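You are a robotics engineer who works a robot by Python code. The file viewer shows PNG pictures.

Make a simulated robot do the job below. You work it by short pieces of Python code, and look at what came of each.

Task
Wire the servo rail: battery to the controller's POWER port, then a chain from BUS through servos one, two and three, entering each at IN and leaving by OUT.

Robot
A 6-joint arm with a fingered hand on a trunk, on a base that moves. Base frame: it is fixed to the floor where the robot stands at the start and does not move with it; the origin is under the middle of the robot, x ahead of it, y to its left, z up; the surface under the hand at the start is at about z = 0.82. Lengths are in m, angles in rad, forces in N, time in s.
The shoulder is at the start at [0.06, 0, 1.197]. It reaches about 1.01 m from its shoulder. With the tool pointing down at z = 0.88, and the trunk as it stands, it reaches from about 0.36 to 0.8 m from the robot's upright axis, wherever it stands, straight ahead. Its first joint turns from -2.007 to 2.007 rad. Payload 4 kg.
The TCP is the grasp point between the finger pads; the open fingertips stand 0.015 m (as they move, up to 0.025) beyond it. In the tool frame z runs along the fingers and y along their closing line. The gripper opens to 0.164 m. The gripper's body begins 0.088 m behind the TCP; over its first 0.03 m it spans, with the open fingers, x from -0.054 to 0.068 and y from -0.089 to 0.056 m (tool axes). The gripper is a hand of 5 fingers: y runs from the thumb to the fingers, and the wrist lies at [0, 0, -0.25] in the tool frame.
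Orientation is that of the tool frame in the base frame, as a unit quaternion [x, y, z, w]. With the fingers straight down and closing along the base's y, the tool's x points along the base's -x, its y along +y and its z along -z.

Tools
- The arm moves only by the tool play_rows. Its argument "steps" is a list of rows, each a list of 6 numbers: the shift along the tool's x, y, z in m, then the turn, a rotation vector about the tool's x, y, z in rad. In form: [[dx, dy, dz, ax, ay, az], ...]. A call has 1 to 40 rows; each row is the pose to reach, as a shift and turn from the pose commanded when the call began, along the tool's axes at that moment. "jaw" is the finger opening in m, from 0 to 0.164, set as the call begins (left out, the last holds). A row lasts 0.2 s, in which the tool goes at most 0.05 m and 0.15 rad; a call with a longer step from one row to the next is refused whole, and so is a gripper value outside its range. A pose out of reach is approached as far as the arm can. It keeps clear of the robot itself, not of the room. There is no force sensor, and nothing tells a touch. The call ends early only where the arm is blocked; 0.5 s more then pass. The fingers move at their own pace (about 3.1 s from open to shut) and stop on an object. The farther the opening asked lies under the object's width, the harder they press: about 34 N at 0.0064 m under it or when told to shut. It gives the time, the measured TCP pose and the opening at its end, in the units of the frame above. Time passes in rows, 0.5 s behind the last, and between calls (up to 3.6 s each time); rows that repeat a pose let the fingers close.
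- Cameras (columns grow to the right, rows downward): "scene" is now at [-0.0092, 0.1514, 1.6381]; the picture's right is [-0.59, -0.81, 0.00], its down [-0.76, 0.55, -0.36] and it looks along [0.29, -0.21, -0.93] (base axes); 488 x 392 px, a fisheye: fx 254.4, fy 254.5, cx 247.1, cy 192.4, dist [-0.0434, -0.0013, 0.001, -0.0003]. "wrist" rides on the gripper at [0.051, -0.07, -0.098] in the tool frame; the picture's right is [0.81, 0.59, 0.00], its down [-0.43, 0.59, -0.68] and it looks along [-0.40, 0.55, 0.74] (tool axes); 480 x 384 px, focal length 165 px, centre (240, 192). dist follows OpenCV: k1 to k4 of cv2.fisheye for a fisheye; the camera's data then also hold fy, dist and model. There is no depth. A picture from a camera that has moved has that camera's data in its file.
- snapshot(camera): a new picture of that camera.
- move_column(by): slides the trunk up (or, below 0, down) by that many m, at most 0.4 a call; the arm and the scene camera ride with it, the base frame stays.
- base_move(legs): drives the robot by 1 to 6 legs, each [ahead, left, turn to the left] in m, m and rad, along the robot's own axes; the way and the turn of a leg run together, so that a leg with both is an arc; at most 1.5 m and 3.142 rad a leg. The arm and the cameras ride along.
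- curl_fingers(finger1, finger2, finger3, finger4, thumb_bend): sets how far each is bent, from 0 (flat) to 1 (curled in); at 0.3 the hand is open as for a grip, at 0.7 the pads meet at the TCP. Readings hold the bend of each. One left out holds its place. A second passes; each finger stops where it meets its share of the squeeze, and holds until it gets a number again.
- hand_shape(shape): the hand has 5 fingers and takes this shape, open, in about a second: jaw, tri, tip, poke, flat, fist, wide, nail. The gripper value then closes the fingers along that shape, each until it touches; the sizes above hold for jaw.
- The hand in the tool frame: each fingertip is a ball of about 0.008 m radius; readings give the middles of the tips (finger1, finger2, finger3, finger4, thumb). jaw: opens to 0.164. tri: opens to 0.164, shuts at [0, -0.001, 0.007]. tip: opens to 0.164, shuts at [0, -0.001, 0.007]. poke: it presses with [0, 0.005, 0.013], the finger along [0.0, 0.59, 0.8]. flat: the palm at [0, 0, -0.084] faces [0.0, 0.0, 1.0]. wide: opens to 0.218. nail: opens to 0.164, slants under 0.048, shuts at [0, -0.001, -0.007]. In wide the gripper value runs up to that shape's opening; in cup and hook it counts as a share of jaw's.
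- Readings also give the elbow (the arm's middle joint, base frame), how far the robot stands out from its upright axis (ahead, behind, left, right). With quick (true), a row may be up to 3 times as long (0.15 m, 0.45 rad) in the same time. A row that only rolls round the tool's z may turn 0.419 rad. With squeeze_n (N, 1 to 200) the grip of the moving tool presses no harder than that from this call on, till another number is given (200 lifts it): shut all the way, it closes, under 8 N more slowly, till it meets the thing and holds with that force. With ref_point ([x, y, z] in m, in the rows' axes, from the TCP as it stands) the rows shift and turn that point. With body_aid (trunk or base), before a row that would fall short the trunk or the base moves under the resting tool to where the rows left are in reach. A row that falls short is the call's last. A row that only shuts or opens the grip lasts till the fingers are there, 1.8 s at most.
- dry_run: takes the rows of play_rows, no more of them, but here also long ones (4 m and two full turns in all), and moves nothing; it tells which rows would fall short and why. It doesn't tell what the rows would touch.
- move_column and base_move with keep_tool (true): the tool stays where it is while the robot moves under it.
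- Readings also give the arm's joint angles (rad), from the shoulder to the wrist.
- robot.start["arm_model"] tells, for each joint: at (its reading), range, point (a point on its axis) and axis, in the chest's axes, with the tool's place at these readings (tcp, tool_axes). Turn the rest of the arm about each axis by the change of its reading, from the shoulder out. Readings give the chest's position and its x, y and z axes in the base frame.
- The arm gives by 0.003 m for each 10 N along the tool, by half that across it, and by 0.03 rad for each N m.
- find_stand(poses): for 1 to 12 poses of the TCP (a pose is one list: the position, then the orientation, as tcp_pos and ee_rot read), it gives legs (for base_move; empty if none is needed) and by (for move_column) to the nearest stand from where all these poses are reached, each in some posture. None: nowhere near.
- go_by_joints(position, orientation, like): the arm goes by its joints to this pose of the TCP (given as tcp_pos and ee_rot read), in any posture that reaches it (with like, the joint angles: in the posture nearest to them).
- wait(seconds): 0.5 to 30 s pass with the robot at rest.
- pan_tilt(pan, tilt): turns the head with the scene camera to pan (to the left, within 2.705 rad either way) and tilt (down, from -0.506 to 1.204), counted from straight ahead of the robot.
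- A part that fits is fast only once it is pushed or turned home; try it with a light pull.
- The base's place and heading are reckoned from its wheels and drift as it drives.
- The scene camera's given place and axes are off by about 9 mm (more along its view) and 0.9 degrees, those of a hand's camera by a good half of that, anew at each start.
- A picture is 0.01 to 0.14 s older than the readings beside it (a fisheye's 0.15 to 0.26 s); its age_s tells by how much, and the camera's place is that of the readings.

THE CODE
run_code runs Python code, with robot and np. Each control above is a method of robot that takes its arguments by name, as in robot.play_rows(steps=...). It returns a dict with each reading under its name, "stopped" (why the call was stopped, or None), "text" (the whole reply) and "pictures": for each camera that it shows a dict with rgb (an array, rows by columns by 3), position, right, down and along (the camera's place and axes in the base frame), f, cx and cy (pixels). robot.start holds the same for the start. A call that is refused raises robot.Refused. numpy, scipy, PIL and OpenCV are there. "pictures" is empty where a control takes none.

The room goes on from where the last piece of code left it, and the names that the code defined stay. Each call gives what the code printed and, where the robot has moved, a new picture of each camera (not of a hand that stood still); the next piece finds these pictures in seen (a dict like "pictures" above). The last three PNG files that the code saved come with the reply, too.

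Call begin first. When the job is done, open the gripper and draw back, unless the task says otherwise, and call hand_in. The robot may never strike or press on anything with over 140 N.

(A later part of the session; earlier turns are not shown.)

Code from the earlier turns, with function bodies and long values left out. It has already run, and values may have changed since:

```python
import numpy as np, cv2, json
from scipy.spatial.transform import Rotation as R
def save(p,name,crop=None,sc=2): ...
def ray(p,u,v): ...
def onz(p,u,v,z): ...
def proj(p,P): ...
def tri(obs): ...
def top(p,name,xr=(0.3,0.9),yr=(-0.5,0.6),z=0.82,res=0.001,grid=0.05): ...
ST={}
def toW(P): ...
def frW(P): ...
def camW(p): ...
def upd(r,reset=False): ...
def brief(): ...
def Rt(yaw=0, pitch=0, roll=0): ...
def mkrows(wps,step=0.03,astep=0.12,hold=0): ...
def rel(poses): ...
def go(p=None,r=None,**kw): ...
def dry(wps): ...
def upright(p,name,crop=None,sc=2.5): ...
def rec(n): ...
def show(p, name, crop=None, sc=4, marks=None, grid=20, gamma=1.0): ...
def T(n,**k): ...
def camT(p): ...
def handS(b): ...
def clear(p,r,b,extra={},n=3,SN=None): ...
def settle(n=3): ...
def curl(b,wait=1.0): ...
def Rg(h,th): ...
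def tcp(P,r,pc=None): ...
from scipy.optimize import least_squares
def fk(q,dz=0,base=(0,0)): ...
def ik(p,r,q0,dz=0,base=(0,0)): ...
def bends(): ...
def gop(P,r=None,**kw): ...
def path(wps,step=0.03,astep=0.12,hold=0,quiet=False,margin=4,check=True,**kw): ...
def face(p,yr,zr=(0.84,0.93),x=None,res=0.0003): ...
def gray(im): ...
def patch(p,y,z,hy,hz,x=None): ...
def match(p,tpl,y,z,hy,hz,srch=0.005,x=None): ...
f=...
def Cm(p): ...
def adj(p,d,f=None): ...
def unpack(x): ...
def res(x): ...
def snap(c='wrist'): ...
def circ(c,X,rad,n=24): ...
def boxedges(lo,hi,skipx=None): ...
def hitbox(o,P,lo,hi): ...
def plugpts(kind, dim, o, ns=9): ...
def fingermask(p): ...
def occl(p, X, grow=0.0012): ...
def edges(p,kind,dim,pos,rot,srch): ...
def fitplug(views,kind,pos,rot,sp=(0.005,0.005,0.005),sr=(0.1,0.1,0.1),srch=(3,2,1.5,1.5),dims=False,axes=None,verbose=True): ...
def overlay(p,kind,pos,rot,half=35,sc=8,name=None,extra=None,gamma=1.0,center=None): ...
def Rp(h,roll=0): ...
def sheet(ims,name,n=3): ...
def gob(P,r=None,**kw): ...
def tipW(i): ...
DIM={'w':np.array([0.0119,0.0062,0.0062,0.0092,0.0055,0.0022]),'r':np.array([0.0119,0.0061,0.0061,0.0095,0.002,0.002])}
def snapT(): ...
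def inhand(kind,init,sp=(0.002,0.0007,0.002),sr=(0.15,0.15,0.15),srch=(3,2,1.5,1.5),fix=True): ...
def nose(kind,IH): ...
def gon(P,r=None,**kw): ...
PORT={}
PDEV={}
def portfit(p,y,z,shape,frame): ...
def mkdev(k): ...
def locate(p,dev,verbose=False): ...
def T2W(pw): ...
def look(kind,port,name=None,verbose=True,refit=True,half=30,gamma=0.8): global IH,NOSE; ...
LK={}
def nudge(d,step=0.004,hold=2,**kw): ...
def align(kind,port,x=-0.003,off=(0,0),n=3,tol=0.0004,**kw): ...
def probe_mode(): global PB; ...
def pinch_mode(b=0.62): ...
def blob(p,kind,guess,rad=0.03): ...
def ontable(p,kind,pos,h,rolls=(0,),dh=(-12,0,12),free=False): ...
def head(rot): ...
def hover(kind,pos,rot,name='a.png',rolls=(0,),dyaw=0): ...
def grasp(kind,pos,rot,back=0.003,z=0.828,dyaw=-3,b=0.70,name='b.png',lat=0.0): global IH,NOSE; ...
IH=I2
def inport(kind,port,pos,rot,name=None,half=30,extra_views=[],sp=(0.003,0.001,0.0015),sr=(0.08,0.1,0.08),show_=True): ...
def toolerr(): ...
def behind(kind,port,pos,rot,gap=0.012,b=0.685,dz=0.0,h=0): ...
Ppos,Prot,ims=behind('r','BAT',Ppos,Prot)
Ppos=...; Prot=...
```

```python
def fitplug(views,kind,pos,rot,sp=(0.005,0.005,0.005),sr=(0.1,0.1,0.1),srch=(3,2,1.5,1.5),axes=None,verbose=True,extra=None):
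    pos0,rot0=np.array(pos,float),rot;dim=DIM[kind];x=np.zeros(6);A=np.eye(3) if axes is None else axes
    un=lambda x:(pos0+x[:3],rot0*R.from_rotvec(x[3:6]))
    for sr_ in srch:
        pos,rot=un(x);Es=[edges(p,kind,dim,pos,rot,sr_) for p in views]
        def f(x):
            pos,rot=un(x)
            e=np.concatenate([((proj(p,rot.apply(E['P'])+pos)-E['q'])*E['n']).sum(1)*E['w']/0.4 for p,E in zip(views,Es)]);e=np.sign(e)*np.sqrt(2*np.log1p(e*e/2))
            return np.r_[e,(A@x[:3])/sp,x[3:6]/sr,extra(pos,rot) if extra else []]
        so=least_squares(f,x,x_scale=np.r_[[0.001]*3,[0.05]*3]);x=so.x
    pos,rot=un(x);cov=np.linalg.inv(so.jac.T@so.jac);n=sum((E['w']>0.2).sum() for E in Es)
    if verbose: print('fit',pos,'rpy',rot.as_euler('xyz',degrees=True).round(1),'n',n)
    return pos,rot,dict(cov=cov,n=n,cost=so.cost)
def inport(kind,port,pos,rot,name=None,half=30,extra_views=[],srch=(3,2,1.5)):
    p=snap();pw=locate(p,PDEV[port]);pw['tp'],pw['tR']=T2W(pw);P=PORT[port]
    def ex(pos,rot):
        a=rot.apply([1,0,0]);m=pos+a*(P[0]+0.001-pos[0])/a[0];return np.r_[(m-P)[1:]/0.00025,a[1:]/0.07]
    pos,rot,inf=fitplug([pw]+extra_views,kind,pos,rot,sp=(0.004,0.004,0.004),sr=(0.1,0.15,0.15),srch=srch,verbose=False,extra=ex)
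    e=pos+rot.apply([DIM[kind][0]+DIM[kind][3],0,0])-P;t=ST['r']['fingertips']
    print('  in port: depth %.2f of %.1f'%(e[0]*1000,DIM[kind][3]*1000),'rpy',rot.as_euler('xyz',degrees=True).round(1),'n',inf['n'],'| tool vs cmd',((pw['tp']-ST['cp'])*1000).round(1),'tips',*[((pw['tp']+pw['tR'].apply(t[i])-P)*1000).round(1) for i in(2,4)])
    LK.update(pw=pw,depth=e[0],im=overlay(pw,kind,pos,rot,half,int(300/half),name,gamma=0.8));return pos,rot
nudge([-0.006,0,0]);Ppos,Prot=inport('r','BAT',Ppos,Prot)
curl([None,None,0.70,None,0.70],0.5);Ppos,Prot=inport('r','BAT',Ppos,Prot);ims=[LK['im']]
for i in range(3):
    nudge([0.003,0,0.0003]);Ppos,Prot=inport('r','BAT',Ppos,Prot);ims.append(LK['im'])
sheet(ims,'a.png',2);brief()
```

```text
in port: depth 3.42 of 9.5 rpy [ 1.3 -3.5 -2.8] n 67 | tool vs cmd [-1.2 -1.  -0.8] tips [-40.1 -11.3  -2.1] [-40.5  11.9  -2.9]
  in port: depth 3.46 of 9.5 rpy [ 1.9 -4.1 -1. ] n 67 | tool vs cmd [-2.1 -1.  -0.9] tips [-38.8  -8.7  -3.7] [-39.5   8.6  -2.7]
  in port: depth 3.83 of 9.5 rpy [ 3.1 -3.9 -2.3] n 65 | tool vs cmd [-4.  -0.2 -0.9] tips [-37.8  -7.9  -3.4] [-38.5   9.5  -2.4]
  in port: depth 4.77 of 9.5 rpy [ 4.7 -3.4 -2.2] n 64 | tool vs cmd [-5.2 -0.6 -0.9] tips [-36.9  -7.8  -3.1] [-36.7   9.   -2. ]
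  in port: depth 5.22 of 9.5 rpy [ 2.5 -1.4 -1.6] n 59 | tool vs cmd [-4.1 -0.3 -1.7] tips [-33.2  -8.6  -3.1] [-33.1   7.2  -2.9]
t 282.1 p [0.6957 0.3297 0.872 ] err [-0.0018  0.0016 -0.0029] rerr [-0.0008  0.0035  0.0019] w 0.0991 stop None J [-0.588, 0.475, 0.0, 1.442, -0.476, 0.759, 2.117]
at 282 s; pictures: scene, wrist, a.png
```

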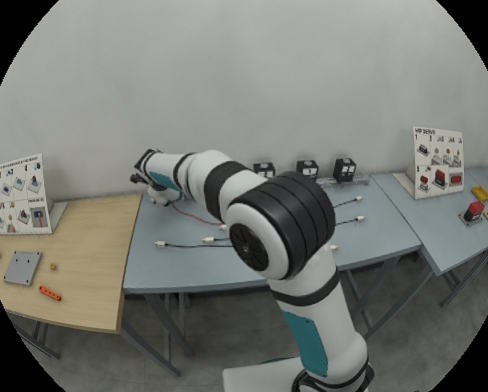

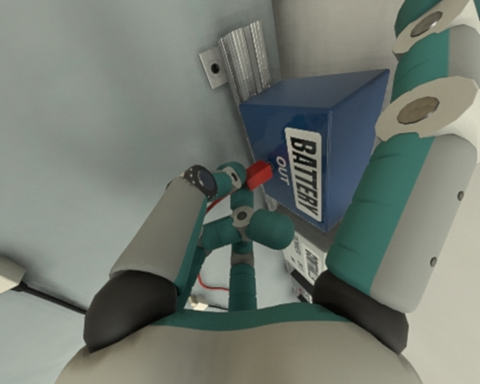

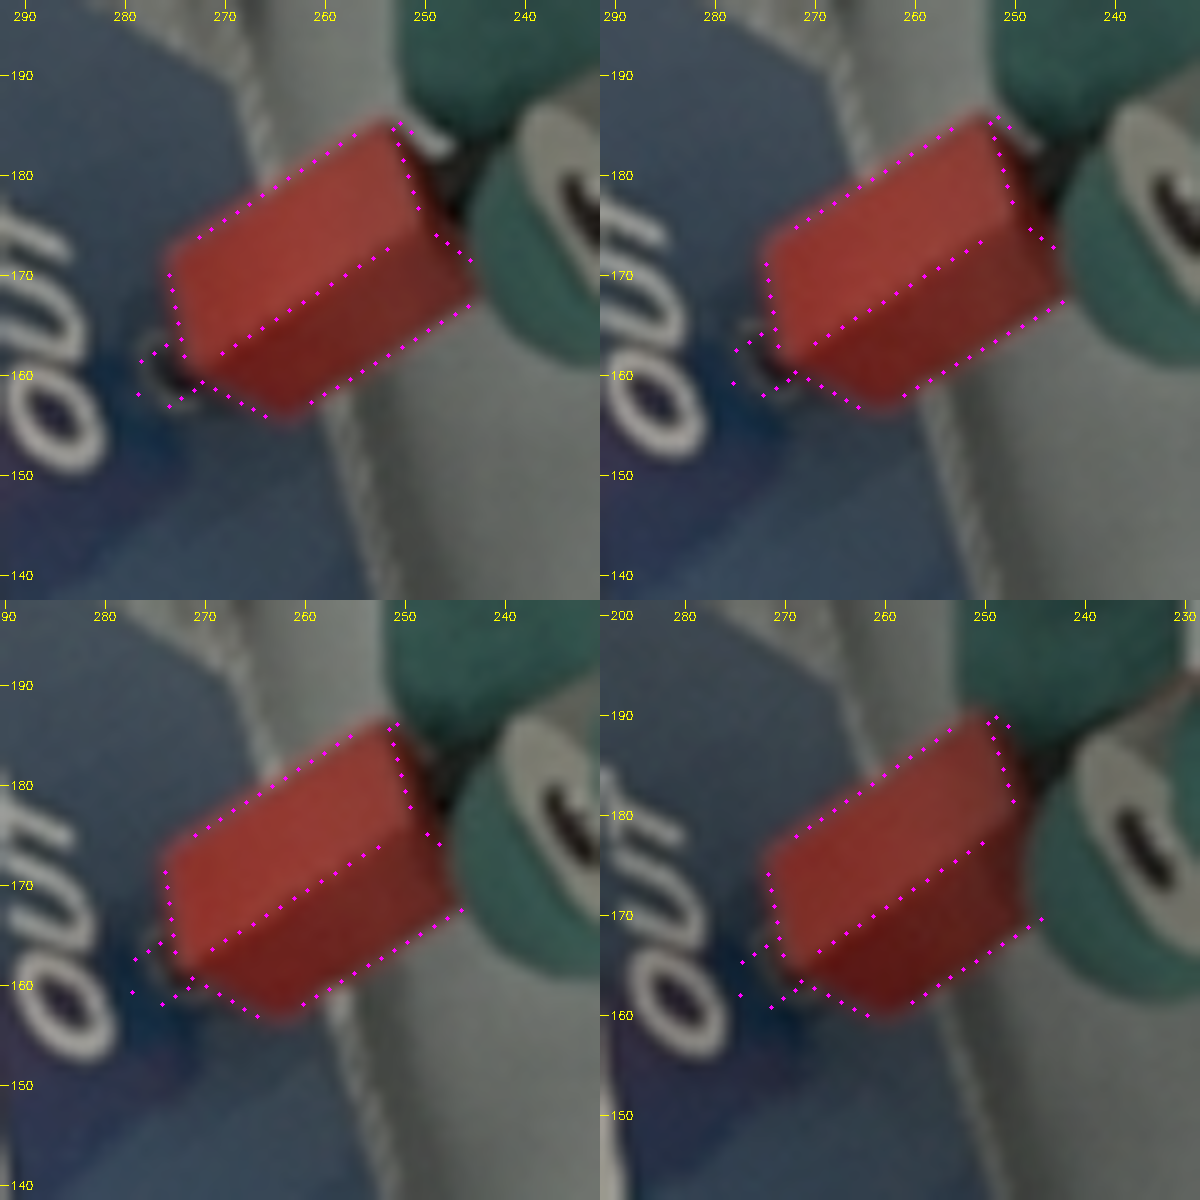

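```python
ims=[]
for d in ([0.001,0.0003,0.0018],[0.002,0,0.0006],[0.002,0,0.0002],[0.002,0,0]):
    nudge(d);Ppos,Prot=inport('r','BAT',Ppos,Prot);ims.append(LK['im'])
sheet(ims,'a.png',2);brief()
```

```text
in port: depth 6.17 of 9.5 rpy [ 3.9  0.3 -3.5] n 59 | tool vs cmd [-4.  -0.5 -2.1] tips [-32.3  -7.9  -1.3] [-32.    9.2  -0.8]
  in port: depth 8.08 of 9.5 rpy [ 5.5  1.3 -2.9] n 58 | tool vs cmd [-4.1 -0.4 -2.2] tips [-30.4  -7.8  -0.7] [-30.    9.3  -0.2]
  in port: depth 9.52 of 9.5 rpy [ 5.7  0.4 -2.3] n 57 | tool vs cmd [-5.1  0.3 -0.9] tips [-29.7  -8.4  -0.9] [-27.7   8.3  -0.6]
  in port: depth 9.58 of 9.5 rpy [ 5.2  0.6 -1. ] n 58 | tool vs cmd [-6.7 -0.1 -1.7] tips [-29.   -8.5  -0.4] [-28.7   8.5   0.1]
t 285.9 p [0.7    0.3284 0.8762] err [-0.0045  0.     -0.0013] rerr [-0.0046  0.0035  0.0007] w 0.0995 stop None J [-0.585, 0.487, 0.0, 1.417, -0.469, 0.77, 2.103]
at 286 s; pictures: scene, wrist, a.png
```

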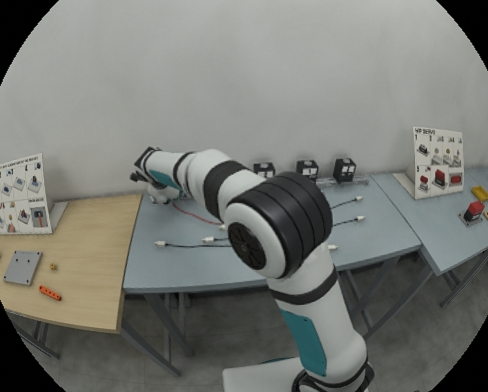

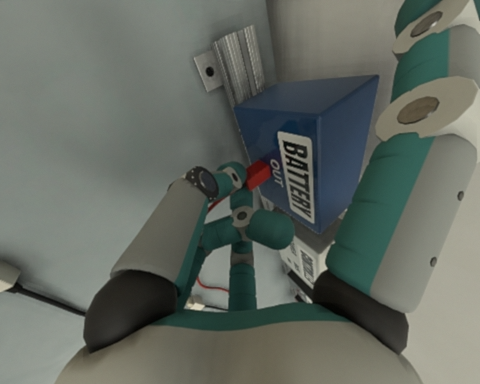

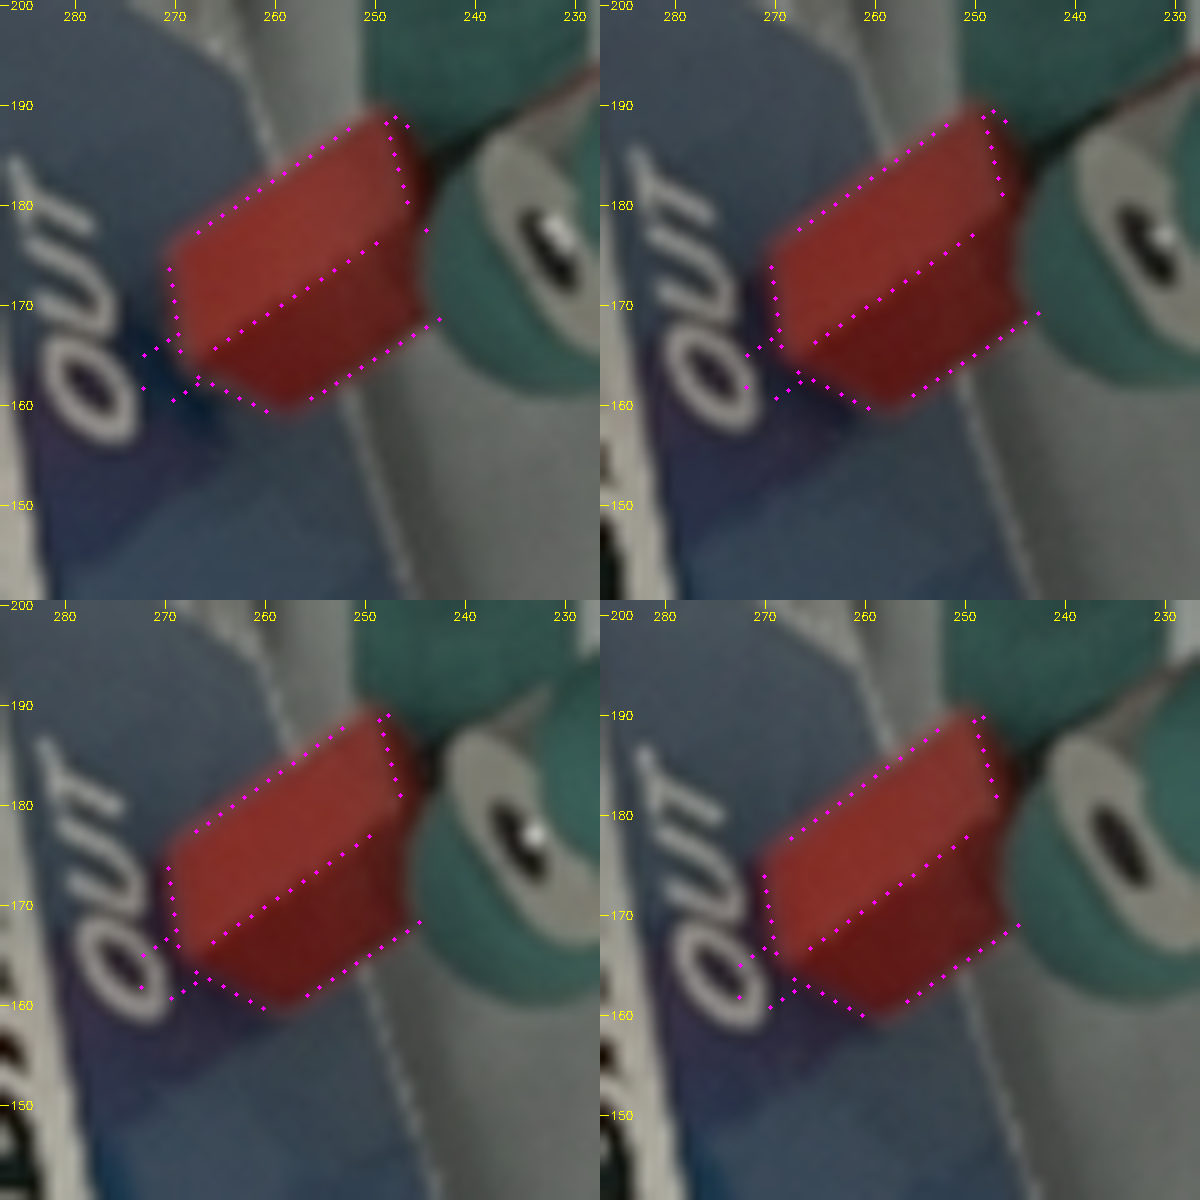

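```python
ims=[]
for d in ([-0.004,0,-0.0005],[-0.002,0,0],[-0.0015,0,0]):
    nudge(d);Ppos,Prot=inport('r','BAT',Ppos,Prot);ims.append(LK['im'])
curl([None,None,0.62,None,0.62],0.5);Ppos,Prot=inport('r','BAT',Ppos,Prot);ims.append(LK['im'])
sheet(ims,'a.png',2)
```

```text
in port: depth 9.60 of 9.5 rpy [ 5.   0.7 -0.7] n 60 | tool vs cmd [-3.6 -0.1 -1.6] tips [-29.2  -9.2  -1. ] [-28.8   7.9  -0.5]
  in port: depth 9.40 of 9.5 rpy [ 5.4  0.6 -3.3] n 61 | tool vs cmd [-1.4 -1.4 -1.4] tips [-30.1  -8.8  -0.3] [-28.9   9.7  -0.3]
  in port: depth 9.45 of 9.5 rpy [ 4.3  0.4 -2.2] n 62 | tool vs cmd [-0.7 -1.3 -1.3] tips [-29.8  -8.9  -1.3] [-29.7   9.9  -0.3]
  in port: depth 9.40 of 9.5 rpy [ 4.8  0.5 -2.4] n 66 | tool vs cmd [-0.5 -0.4 -1.4] tips [-33.  -22.   -2.8] [-33.8  25.3  -3.6]
at 290 s; pictures: scene, wrist, a.png
```

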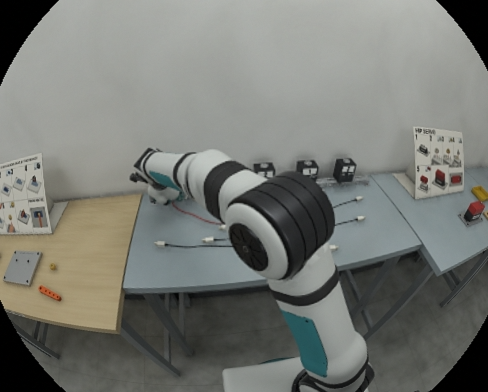

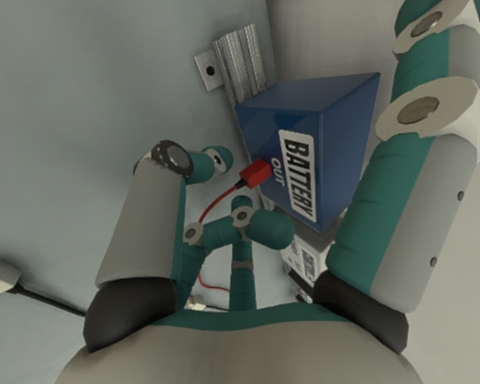

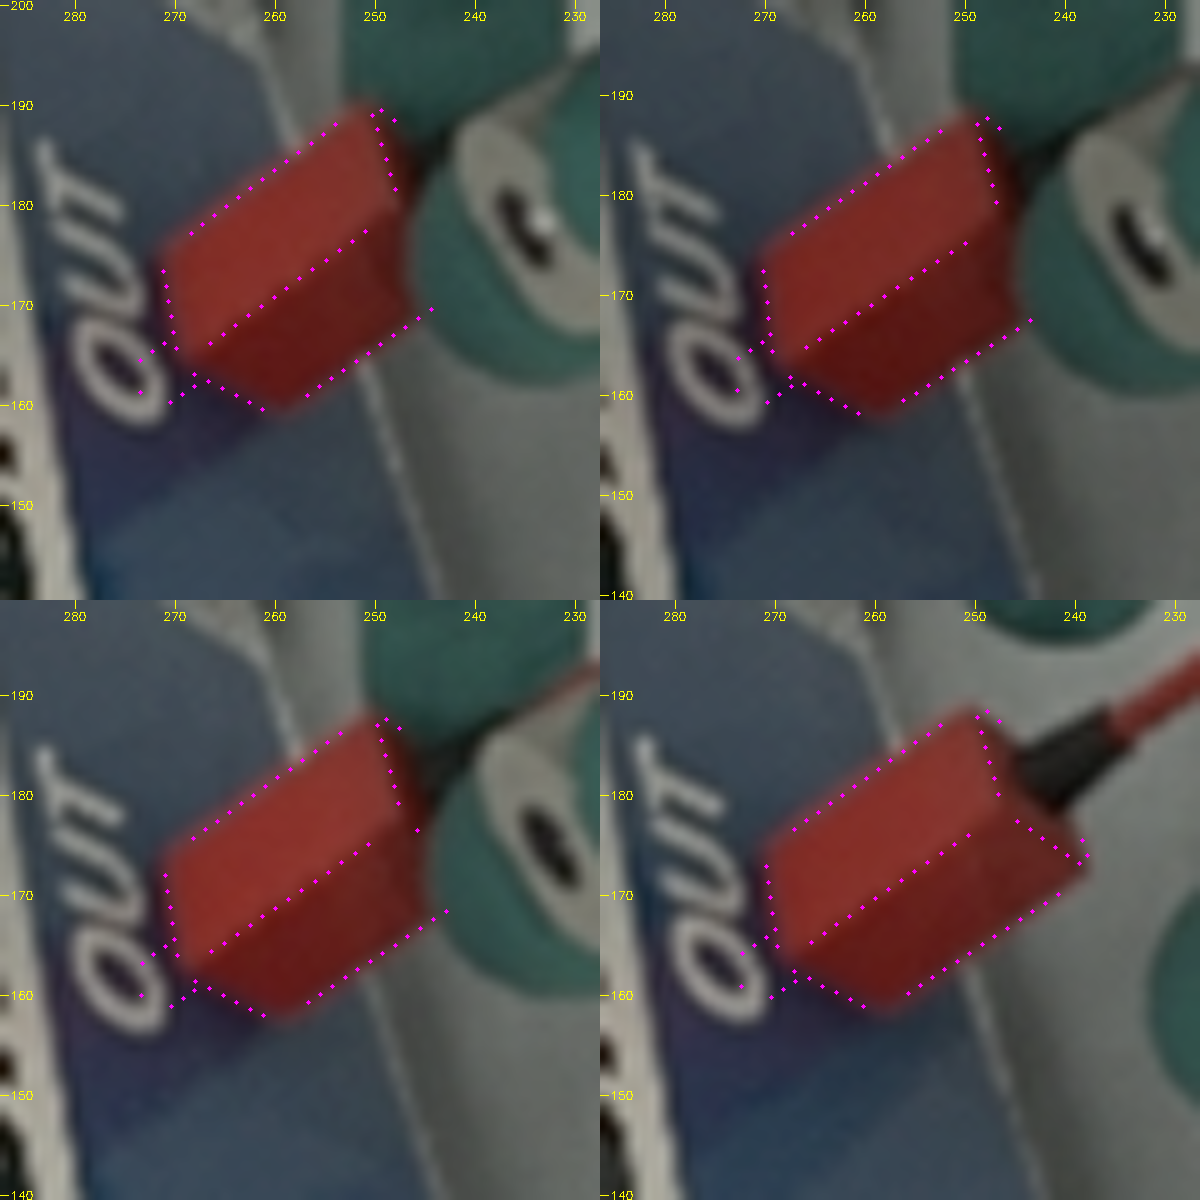

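```python
nudge([-0.008,0,0.03],step=0.008)
gop([0.63,0.25,0.92],Rg(0,35),quiet=True)
gop([0.60,0.02,0.90],Rg(-20,30),hold=3)
w=snap();top(w,'a.png',xr=(0.45,0.78),yr=(-0.15,0.35),z=0.826,res=0.0004,grid=0.02)
sc=snap('scene');top(sc,'b.png',xr=(0.35,0.85),yr=(-0.55,0.55),z=0.824)
```

```text
t 295.2 p [0.602  0.0204 0.9085] err [0.0015 0.0005 0.0001] rerr [-0.0003 -0.0046  0.0037] w 0.0964 stop None J [-0.145, -0.012, 0.0, 1.958, -0.351, 0.752, 1.951]
at 295 s; pictures: scene, wrist, a.png, b.png
```

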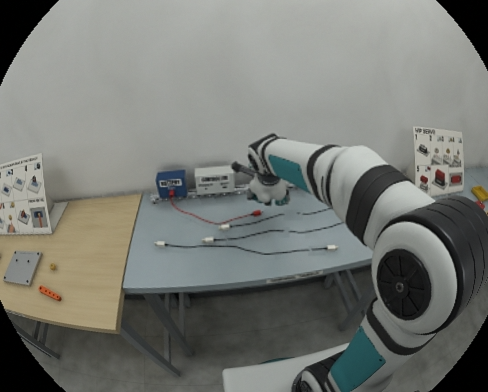

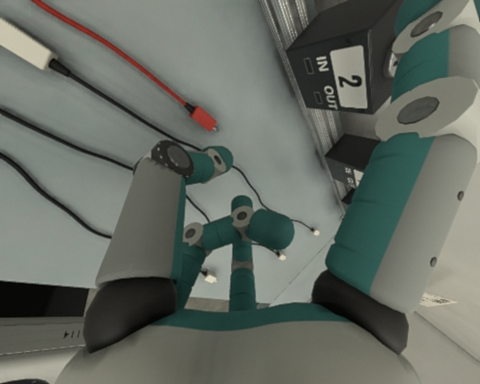

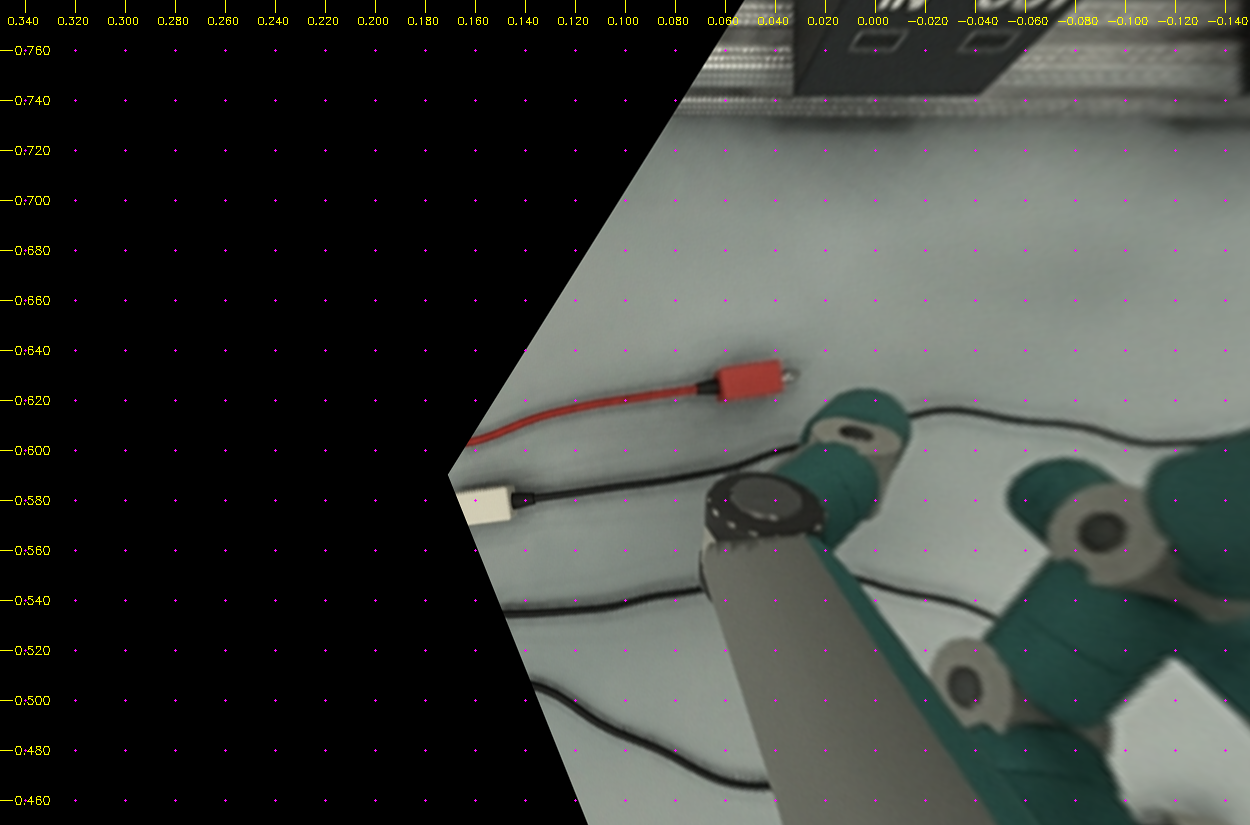

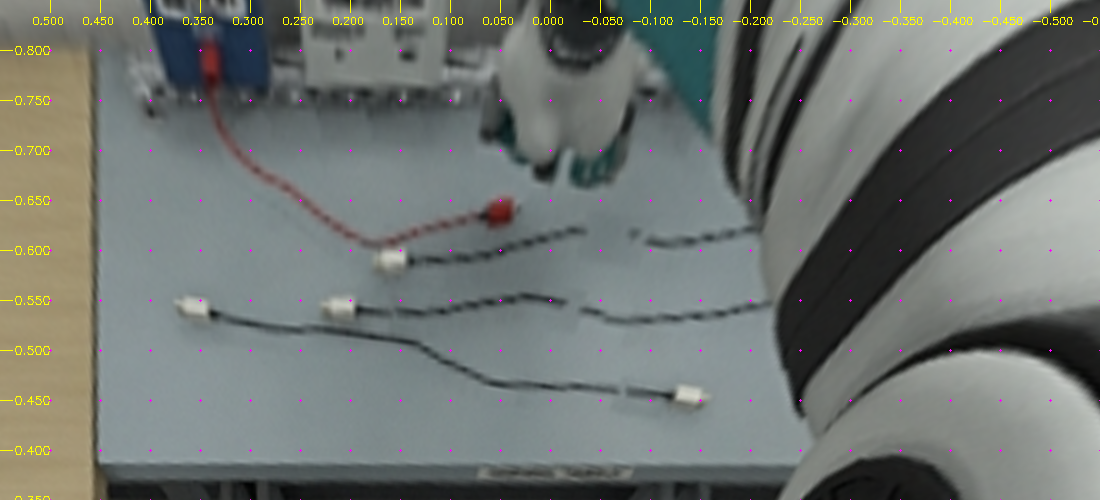

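```python
pos,rot=ontable(w,'r',blob(w,'r',(0.628,0.05)),-81)
print('wood corner',onz(sc,117,339,0.82),'blue corner',onz(sc,126,290,0.82))
DZ=ST['r']['chest position'][2]-1.1966
for by in (0,0.1,0.15,0.2):
  for h in (-84,-78,-72,-66):
    r=Rg(h,35);q,e=ik(tcp(pos+[0,0,0.003],r),r,np.array([-0.2,0.4,0,1.6,-0.6,1.2,3.0]),DZ,(0,by))
    print(by,h,q.round(2),clear(tcp(pos+[0,0,0.005],r),r,[0,0,0.64,1,0.64],n=2)[1])
```

```text
plug [0.6275 0.0513 0.8259] rpy [ -0.1  -0.5 -80.9] score 0.6
wood corner [0.2357 0.451  0.82  ] blue corner [0.3816 0.4418 0.82  ]
0 -84 [-0.34  0.5   0.    1.51 -0.61  1.35  3.26] (np.float64(9.7), 'ctl', 'cam')
0 -78 [-0.34  0.46  0.    1.57 -0.64  1.28  3.2 ] (np.float64(9.4), 's2', 'f1.2')
0 -72 [-0.35  0.42  0.    1.63 -0.66  1.21  3.14] (np.float64(4.0), 's2', 'f1.2')
0 -66 [-0.35  0.38  0.    1.69 -0.68  1.14  3.07] (np.float64(1.9), 'table', 'f3.2')
0.1 -84 [-0.17  0.43  0.    1.61 -0.65  1.23  3.16] (np.float64(9.7), 'ctl', 'cam')
0.1 -78 [-0.17  0.39  0.    1.67 -0.68  1.16  3.09] (np.float64(9.4), 's2', 'f1.2')
0.1 -72 [-0.17  0.35  0.    1.72 -0.7   1.09  3.02] (np.float64(4.0), 's2', 'f1.2')
0.1 -66 [-0.16  0.31  0.    1.78 -0.71  1.01  2.95] (np.float64(1.9), 'table', 'f3.2')
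0.15 -84 [-0.08  0.41  0.    1.63 -0.67  1.18  3.1 ] (np.float64(9.7), 'ctl', 'cam')
0.15 -78 [-0.08  0.37  0.    1.69 -0.69  1.1   3.03] (np.float64(9.4), 's2', 'f1.2')
0.15 -72 [-0.07  0.33  0.    1.75 -0.71  1.03  2.96] (np.float64(4.0), 's2', 'f1.2')
0.15 -66 [-0.07  0.3   0.    1.8  -0.72  0.95  2.88] (np.float64(1.9), 'table', 'f3.2')
0.2 -84 [ 0.01  0.41  0.    1.64 -0.69  1.12  3.03] (np.float64(9.7), 'ctl', 'cam')
0.2 -78 [ 0.01  0.37  0.    1.7  -0.7   1.05  2.96] (np.float64(9.4), 's2', 'f1.2')
0.2 -72 [ 0.02  0.33  0.    1.75 -0.72  0.97  2.88] (np.float64(4.0), 's2', 'f1.2')
0.2 -66 [ 0.03  0.29  0.    1.8  -0.72  0.9   2.8 ] (np.float64(1.9), 'table', 'f3.2')
at 295 s; pictures: none, as the robot has not moved
```

```python
gop([0.58,0.05,0.885],Rg(30,20),quiet=True)
gop([0.60,0.05,0.87],Rg(99,5),quiet=True)
gop([pos[0],pos[1],0.845],Rg(99,3),hold=2)
w=snap();pos,rot=ontable(w,'r',pos,head(rot),dh=(0,))
curl([None,None,0.64,None,0.64],0)
gop([pos[0],pos[1]+0.001,0.829],Rg(head(rot)+180-3,3),hold=2,margin=-1,step=0.006)
w0=snap();curl([None,None,0.70,None,0.70],0.7);print(tipW(2),tipW(4));w1=snap()
go(ST['cp']+[0,0,0.008],margin=-2,step=0.004,hold=1);w2=snap()
sheet([show(q,None,(205,140,285,220),5,grid=10) for q in (w0,w1,w2)],'a.png')
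```

```text
t 300.9 p [0.6273 0.0552 0.8521] err [ 0.0004 -0.0003 -0.0001] rerr [-0.0038 -0.0042 -0.0015] w 0.0964 stop None J [-0.073, 0.393, 0.0, 1.503, 0.054, 1.246, -0.415]
plug [0.627  0.0519 0.8258] rpy [ -0.4  -0.6 -85.5] score 0.35
t 303.1 p [0.6283 0.0571 0.8361] err [ 0.0014  0.     -0.0001] rerr [-0.0057  0.0007  0.0047] w 0.0968 stop None J [-0.077, 0.405, 0.0, 1.525, 0.052, 1.208, -0.284]
[0.6464 0.053  0.8298] [0.6156 0.0528 0.8283]
t 306.0 p [0.6285 0.0569 0.844 ] err [ 0.0017 -0.0002 -0.0002] rerr [-0.0029  0.0007  0.0047] w 0.098 stop None J [-0.077, 0.401, 0.0, 1.511, 0.052, 1.225, -0.283]
at 306 s; pictures: scene, wrist, a.png
```

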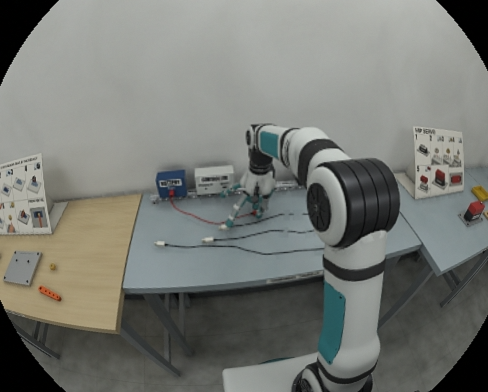

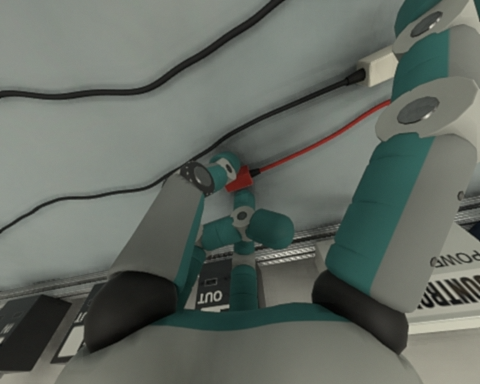

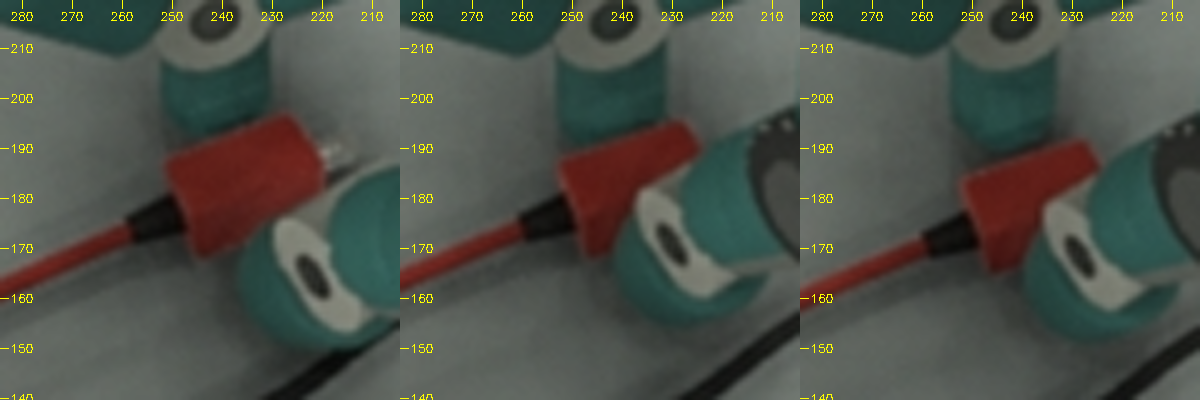

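```python
def gap(): t=np.array(ST['r']['fingertips']);return round(np.linalg.norm(t[2]-t[4])*1000,1)
print(gap(),ST['r']['bend'])
curl([None,None,0.64,None,0.64],0);print(gap())
gop([0.6285,0.0525,0.8298],Rg(96,3),hold=2,margin=-1,step=0.004)
w0=snap();r=curl([None,None,0.70,None,0.70],0);print(gap(),r['bend'])
for i in range(3): r=upd(robot.wait(seconds=0.5));print(gap(),r['bend'])
w1=snap();print(tipW(2),tipW(4))
sheet([show(q,None,(205,140,285,220),5,grid=10) for q in (w0,w1)],'a.png',2)
```

```text
37.8 [0.09, 0.01, 0.6, 1.0, 0.7]
39.4
t 307.8 p [0.6293 0.0573 0.8378] err [0.0012 0.0006 0.0008] rerr [ 0.0027  0.0018 -0.001 ] w 0.0969 stop None J [-0.073, 0.41, 0.0, 1.515, 0.059, 1.216, -0.361]
22.5 [0.09, 0.01, 0.64, 1.0, 0.7]
23.8 [0.09, 0.01, 0.63, 1.0, 0.7]
23.8 [0.09, 0.01, 0.63, 1.0, 0.7]
23.8 [0.09, 0.01, 0.63, 1.0, 0.7]
[0.6449 0.0563 0.8284] [0.6218 0.0562 0.8342]
at 311 s; pictures: scene, wrist, a.png
```

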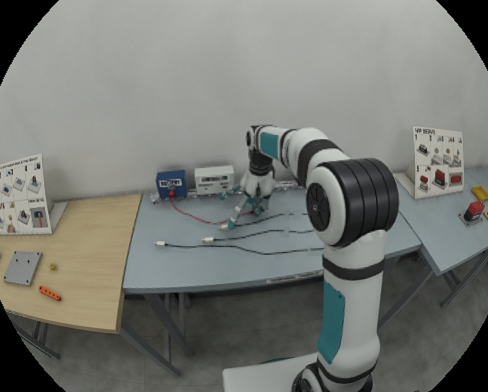

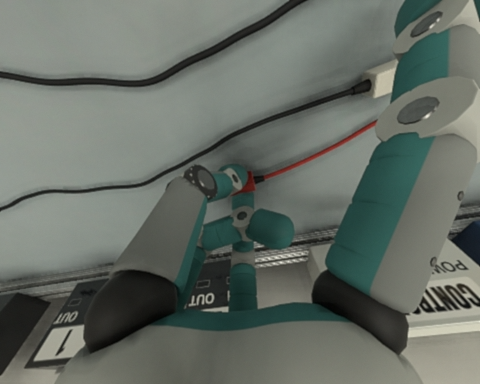

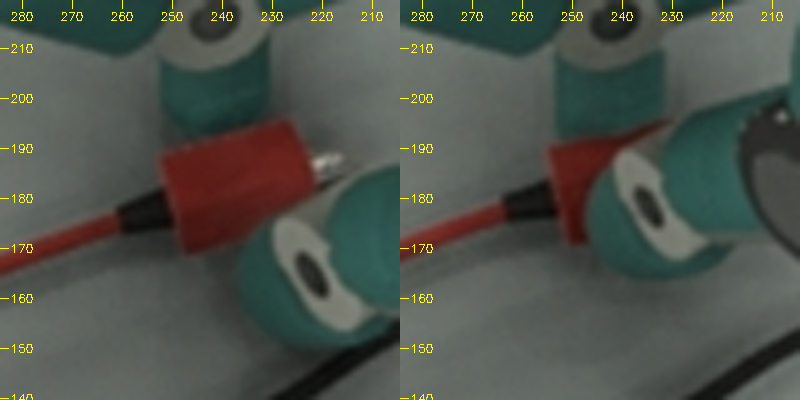

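```python
curl([None,None,0.6,None,0.6],0.3)
nudge([0,0,0.015]);w=snap();pos,rot=ontable(w,'r',blob(w,'r',(0.63,0.053),0.02),-83,dh=(-8,0,8))
h=head(rot)+180;f=np.array([np.cos(np.radians(h)),np.sin(np.radians(h)),0]);l=np.array([-f[1],f[0],0])
gop(np.r_[pos[:2],0.836]-0.0065*l-0.002*f,Rg(h-2,3),hold=1,quiet=True)
gop(np.r_[pos[:2],0.8312]-0.0065*l-0.002*f,Rg(h-2,3),hold=2,margin=-1,step=0.004)
w0=snap();curl([None,None,0.70,None,None],0.3);print(gap(),tipW(2),tipW(4),ST['r']['bend']);w1=snap()
curl([None,None,None,None,0.70],0.0);print(gap(),tipW(2),tipW(4),ST['r']['bend'])
for i in range(2): r=upd(robot.wait(seconds=0.7));print(gap(),r['bend'],r['fingertips'][2],r['fingertips'][4])
w2=snap()
sheet([show(q,None,(205,140,285,220),5,grid=10) for q in (w0,w1,w2)],'a.png')
```

```text
Traceback (most recent call last):
  File "code59", line 2, in <module>
    curl([None,None,0.6,None,0.6],0.3)
    ~~~~^^^^^^^^^^^^^^^^^^^^^^^^^^^^^^
  File "code18", line 8, in curl
    if wait: r=upd(robot.wait(seconds=wait))
                   ~~~~~~~~~~^^^^^^^^^^^^^^
Refused: 0.3 is not a number from 0.5 to 30
at 312 s; pictures: scene, wrist
```

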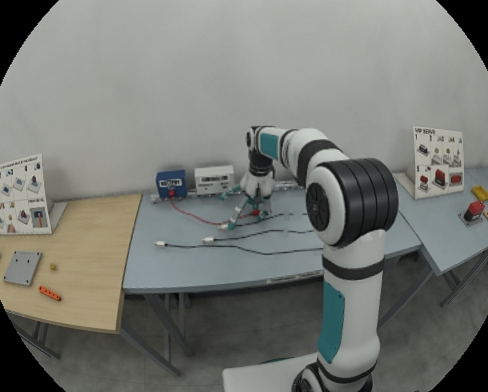

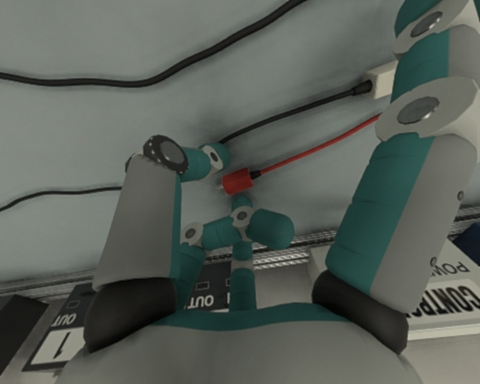

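```python
nudge([0,0,0.015]);w=snap();pos,rot=ontable(w,'r',blob(w,'r',(0.63,0.053),0.02),-83,dh=(-8,0,8))
h=head(rot)+180;f=np.array([np.cos(np.radians(h)),np.sin(np.radians(h)),0]);l=np.array([-f[1],f[0],0])
gop(np.r_[pos[:2],0.836]-0.0065*l-0.002*f,Rg(h-2,3),hold=1,quiet=True)
gop(np.r_[pos[:2],0.8305]-0.0065*l-0.002*f,Rg(h-2,3),hold=2,margin=-1,step=0.004)
w0=snap();curl([None,None,0.70,None,None],0.5);print(gap(),tipW(2),tipW(4),ST['r']['bend']);w1=snap()
curl([None,None,None,None,0.70],0.0);print(gap(),tipW(2),tipW(4),ST['r']['bend'])
for i in range(2): r=upd(robot.wait(seconds=0.7));print(gap(),r['bend'],r['fingertips'][2],r['fingertips'][4])
w2=snap()
sheet([show(q,None,(205,140,285,220),5,grid=10) for q in (w0,w1,w2)],'a.png')
```

```text
plug [0.6297 0.0543 0.8257] rpy [ -0.3  -0.5 -81.8] score 0.44
t 315.1 p [0.6365 0.057  0.8377] err [ 0.0005 -0.0004 -0.    ] rerr [-0.0012 -0.0029  0.0044] w 0.0959 stop None J [-0.075, 0.428, 0.0, 1.487, 0.056, 1.223, -0.367]
36.3 [0.6445 0.0558 0.8305] [0.6099 0.0449 0.8297] [0.09, 0.01, 0.7, 1.0, 0.6]
24.7 [0.6552 0.0572 0.8294] [0.6313 0.0546 0.8351] [0.09, 0.01, 0.64, 1.0, 0.69]
23.9 [0.09, 0.01, 0.65, 1.0, 0.67] [-0.0086, 0.0121, 0.0106] [-0.0002, -0.0088, 0.0025]
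23.9 [0.09, 0.01, 0.65, 1.0, 0.67] [-0.0086, 0.0121, 0.0106] [-0.0002, -0.0088, 0.0025]
at 319 s; pictures: scene, wrist, a.png
```

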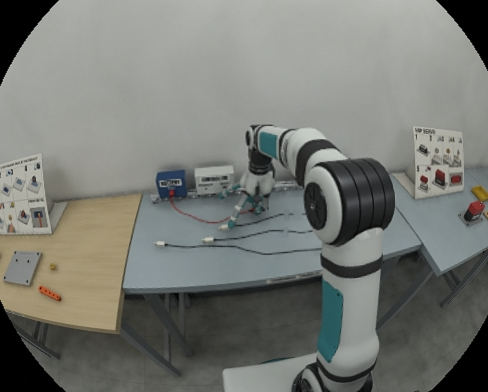

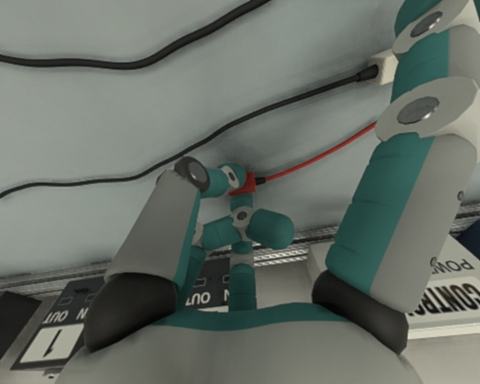

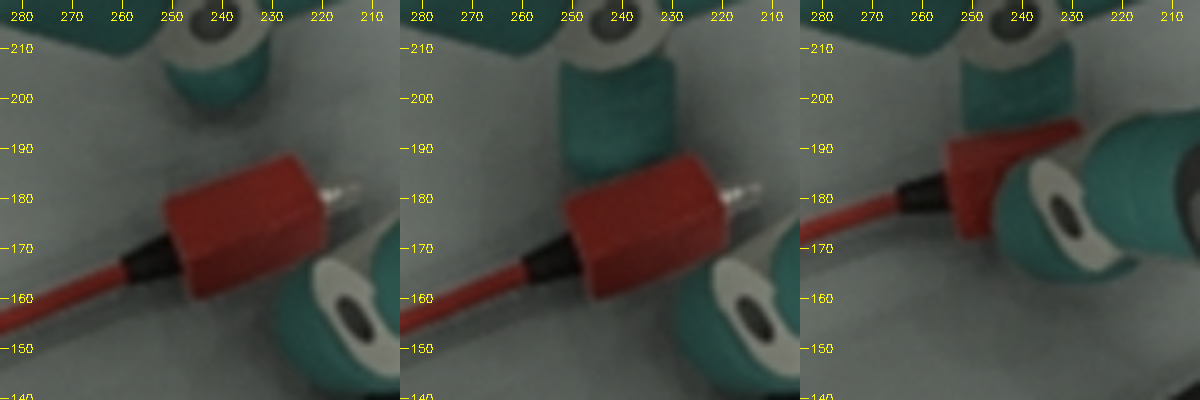

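```python
go(ST['cp']+[0,0,0.008],margin=-3,step=0.004,hold=1);w0=snap();print(gap(),ST['r']['fingertips'])
go(ST['cp']+[0,0.01,0.0],margin=-3,step=0.004,hold=1);w1=snap();print(gap(),ST['r']['fingertips'])
sheet([show(q,None,(205,140,285,220),6,grid=10) for q in (w0,w1)],'a.png',2)
```

```text
t 320.5 p [0.6363 0.0563 0.8458] err [ 0.0003 -0.0011  0.0001] rerr [ 0.0003 -0.0041  0.0017] w 0.0997 stop None J [-0.075, 0.422, 0.0, 1.478, 0.056, 1.239, -0.365]
22.6 [[0.1099, -0.0347, -0.009], [0.0699, 0.0952, -0.0113], [-0.0133, 0.0117, 0.0106], [0.0198, 0.0074, -0.047], [-0.0005, -0.0068, 0.009]]
t 321.7 p [0.6353 0.0679 0.8452] err [-0.0007  0.0005 -0.0005] rerr [-0.0026 -0.0042 -0.0001] w 0.0997 stop None J [-0.094, 0.426, 0.0, 1.473, 0.054, 1.241, -0.347]
22.8 [[0.1099, -0.0347, -0.009], [0.0699, 0.0952, -0.0113], [-0.0151, 0.0118, 0.0109], [0.0198, 0.0074, -0.047], [-0.0006, -0.0054, 0.0073]]
at 322 s; pictures: scene, wrist, a.png
```

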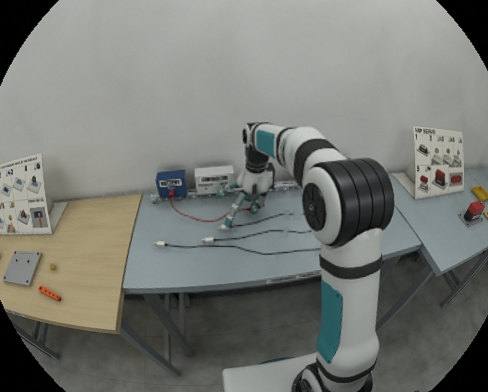

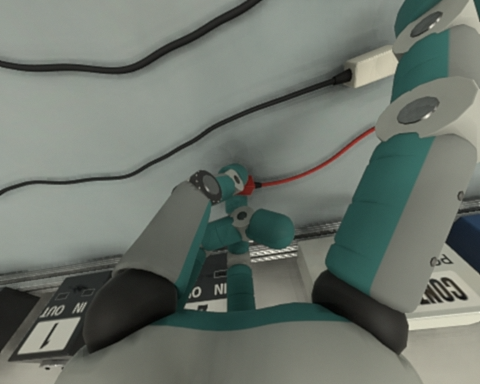

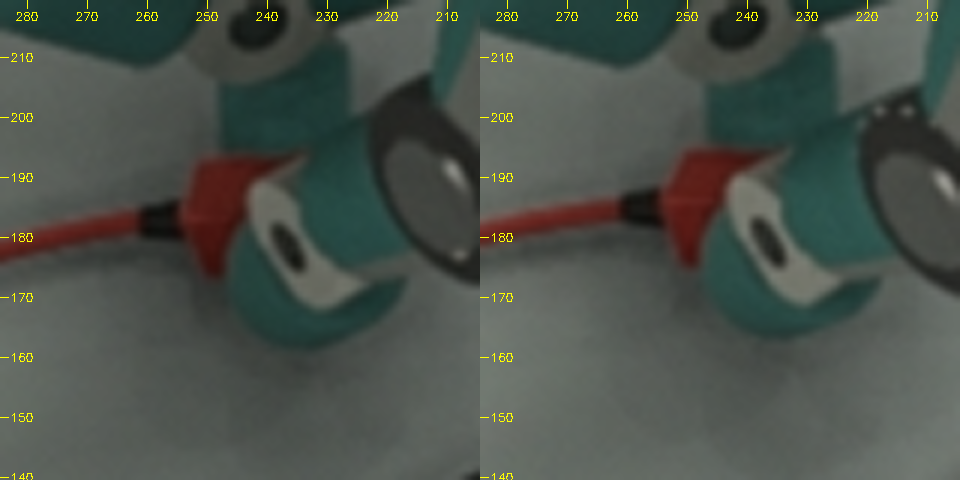

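```python
gop([0.628,0.105,0.840],Rg(165,3),step=0.01,astep=0.12,margin=-3)
w0=snap();print(gap(),ST['r']['fingertips'])
gop([0.628,0.105,0.832],margin=-3,step=0.004)
curl([None,None,0.62,None,0.62],0.5)
nudge([0,0,0.03],step=0.01);w=snap()
sheet([show(q,None,(180,120,300,240),5,grid=10) for q in (w0,w)],'a.png',2)
top(w,'b.png',xr=(0.45,0.78),yr=(-0.1,0.4),z=0.826,res=0.0004,grid=0.02)
```

```text
t 324.3 p [0.624  0.1069 0.8463] err [ 0.      0.0008 -0.0009] rerr [-0.0028  0.0025 -0.0024] w 0.0997 stop None J [-0.176, 0.445, 0.0, 1.442, 0.021, 1.304, -1.452]
24.1 [[0.1099, -0.0347, -0.009], [0.0699, 0.0952, -0.0113], [-0.0165, 0.0122, 0.0114], [0.0198, 0.0074, -0.047], [-0.0006, -0.0054, 0.0073]]
t 325.2 p [0.6257 0.1067 0.8409] err [0.0018 0.0006 0.0017] rerr [-0.0008  0.0022 -0.0024] w 0.0998 stop None J [-0.176, 0.454, 0.0, 1.445, 0.023, 1.292, -1.449]
at 328 s; pictures: scene, wrist, a.png, b.png
```

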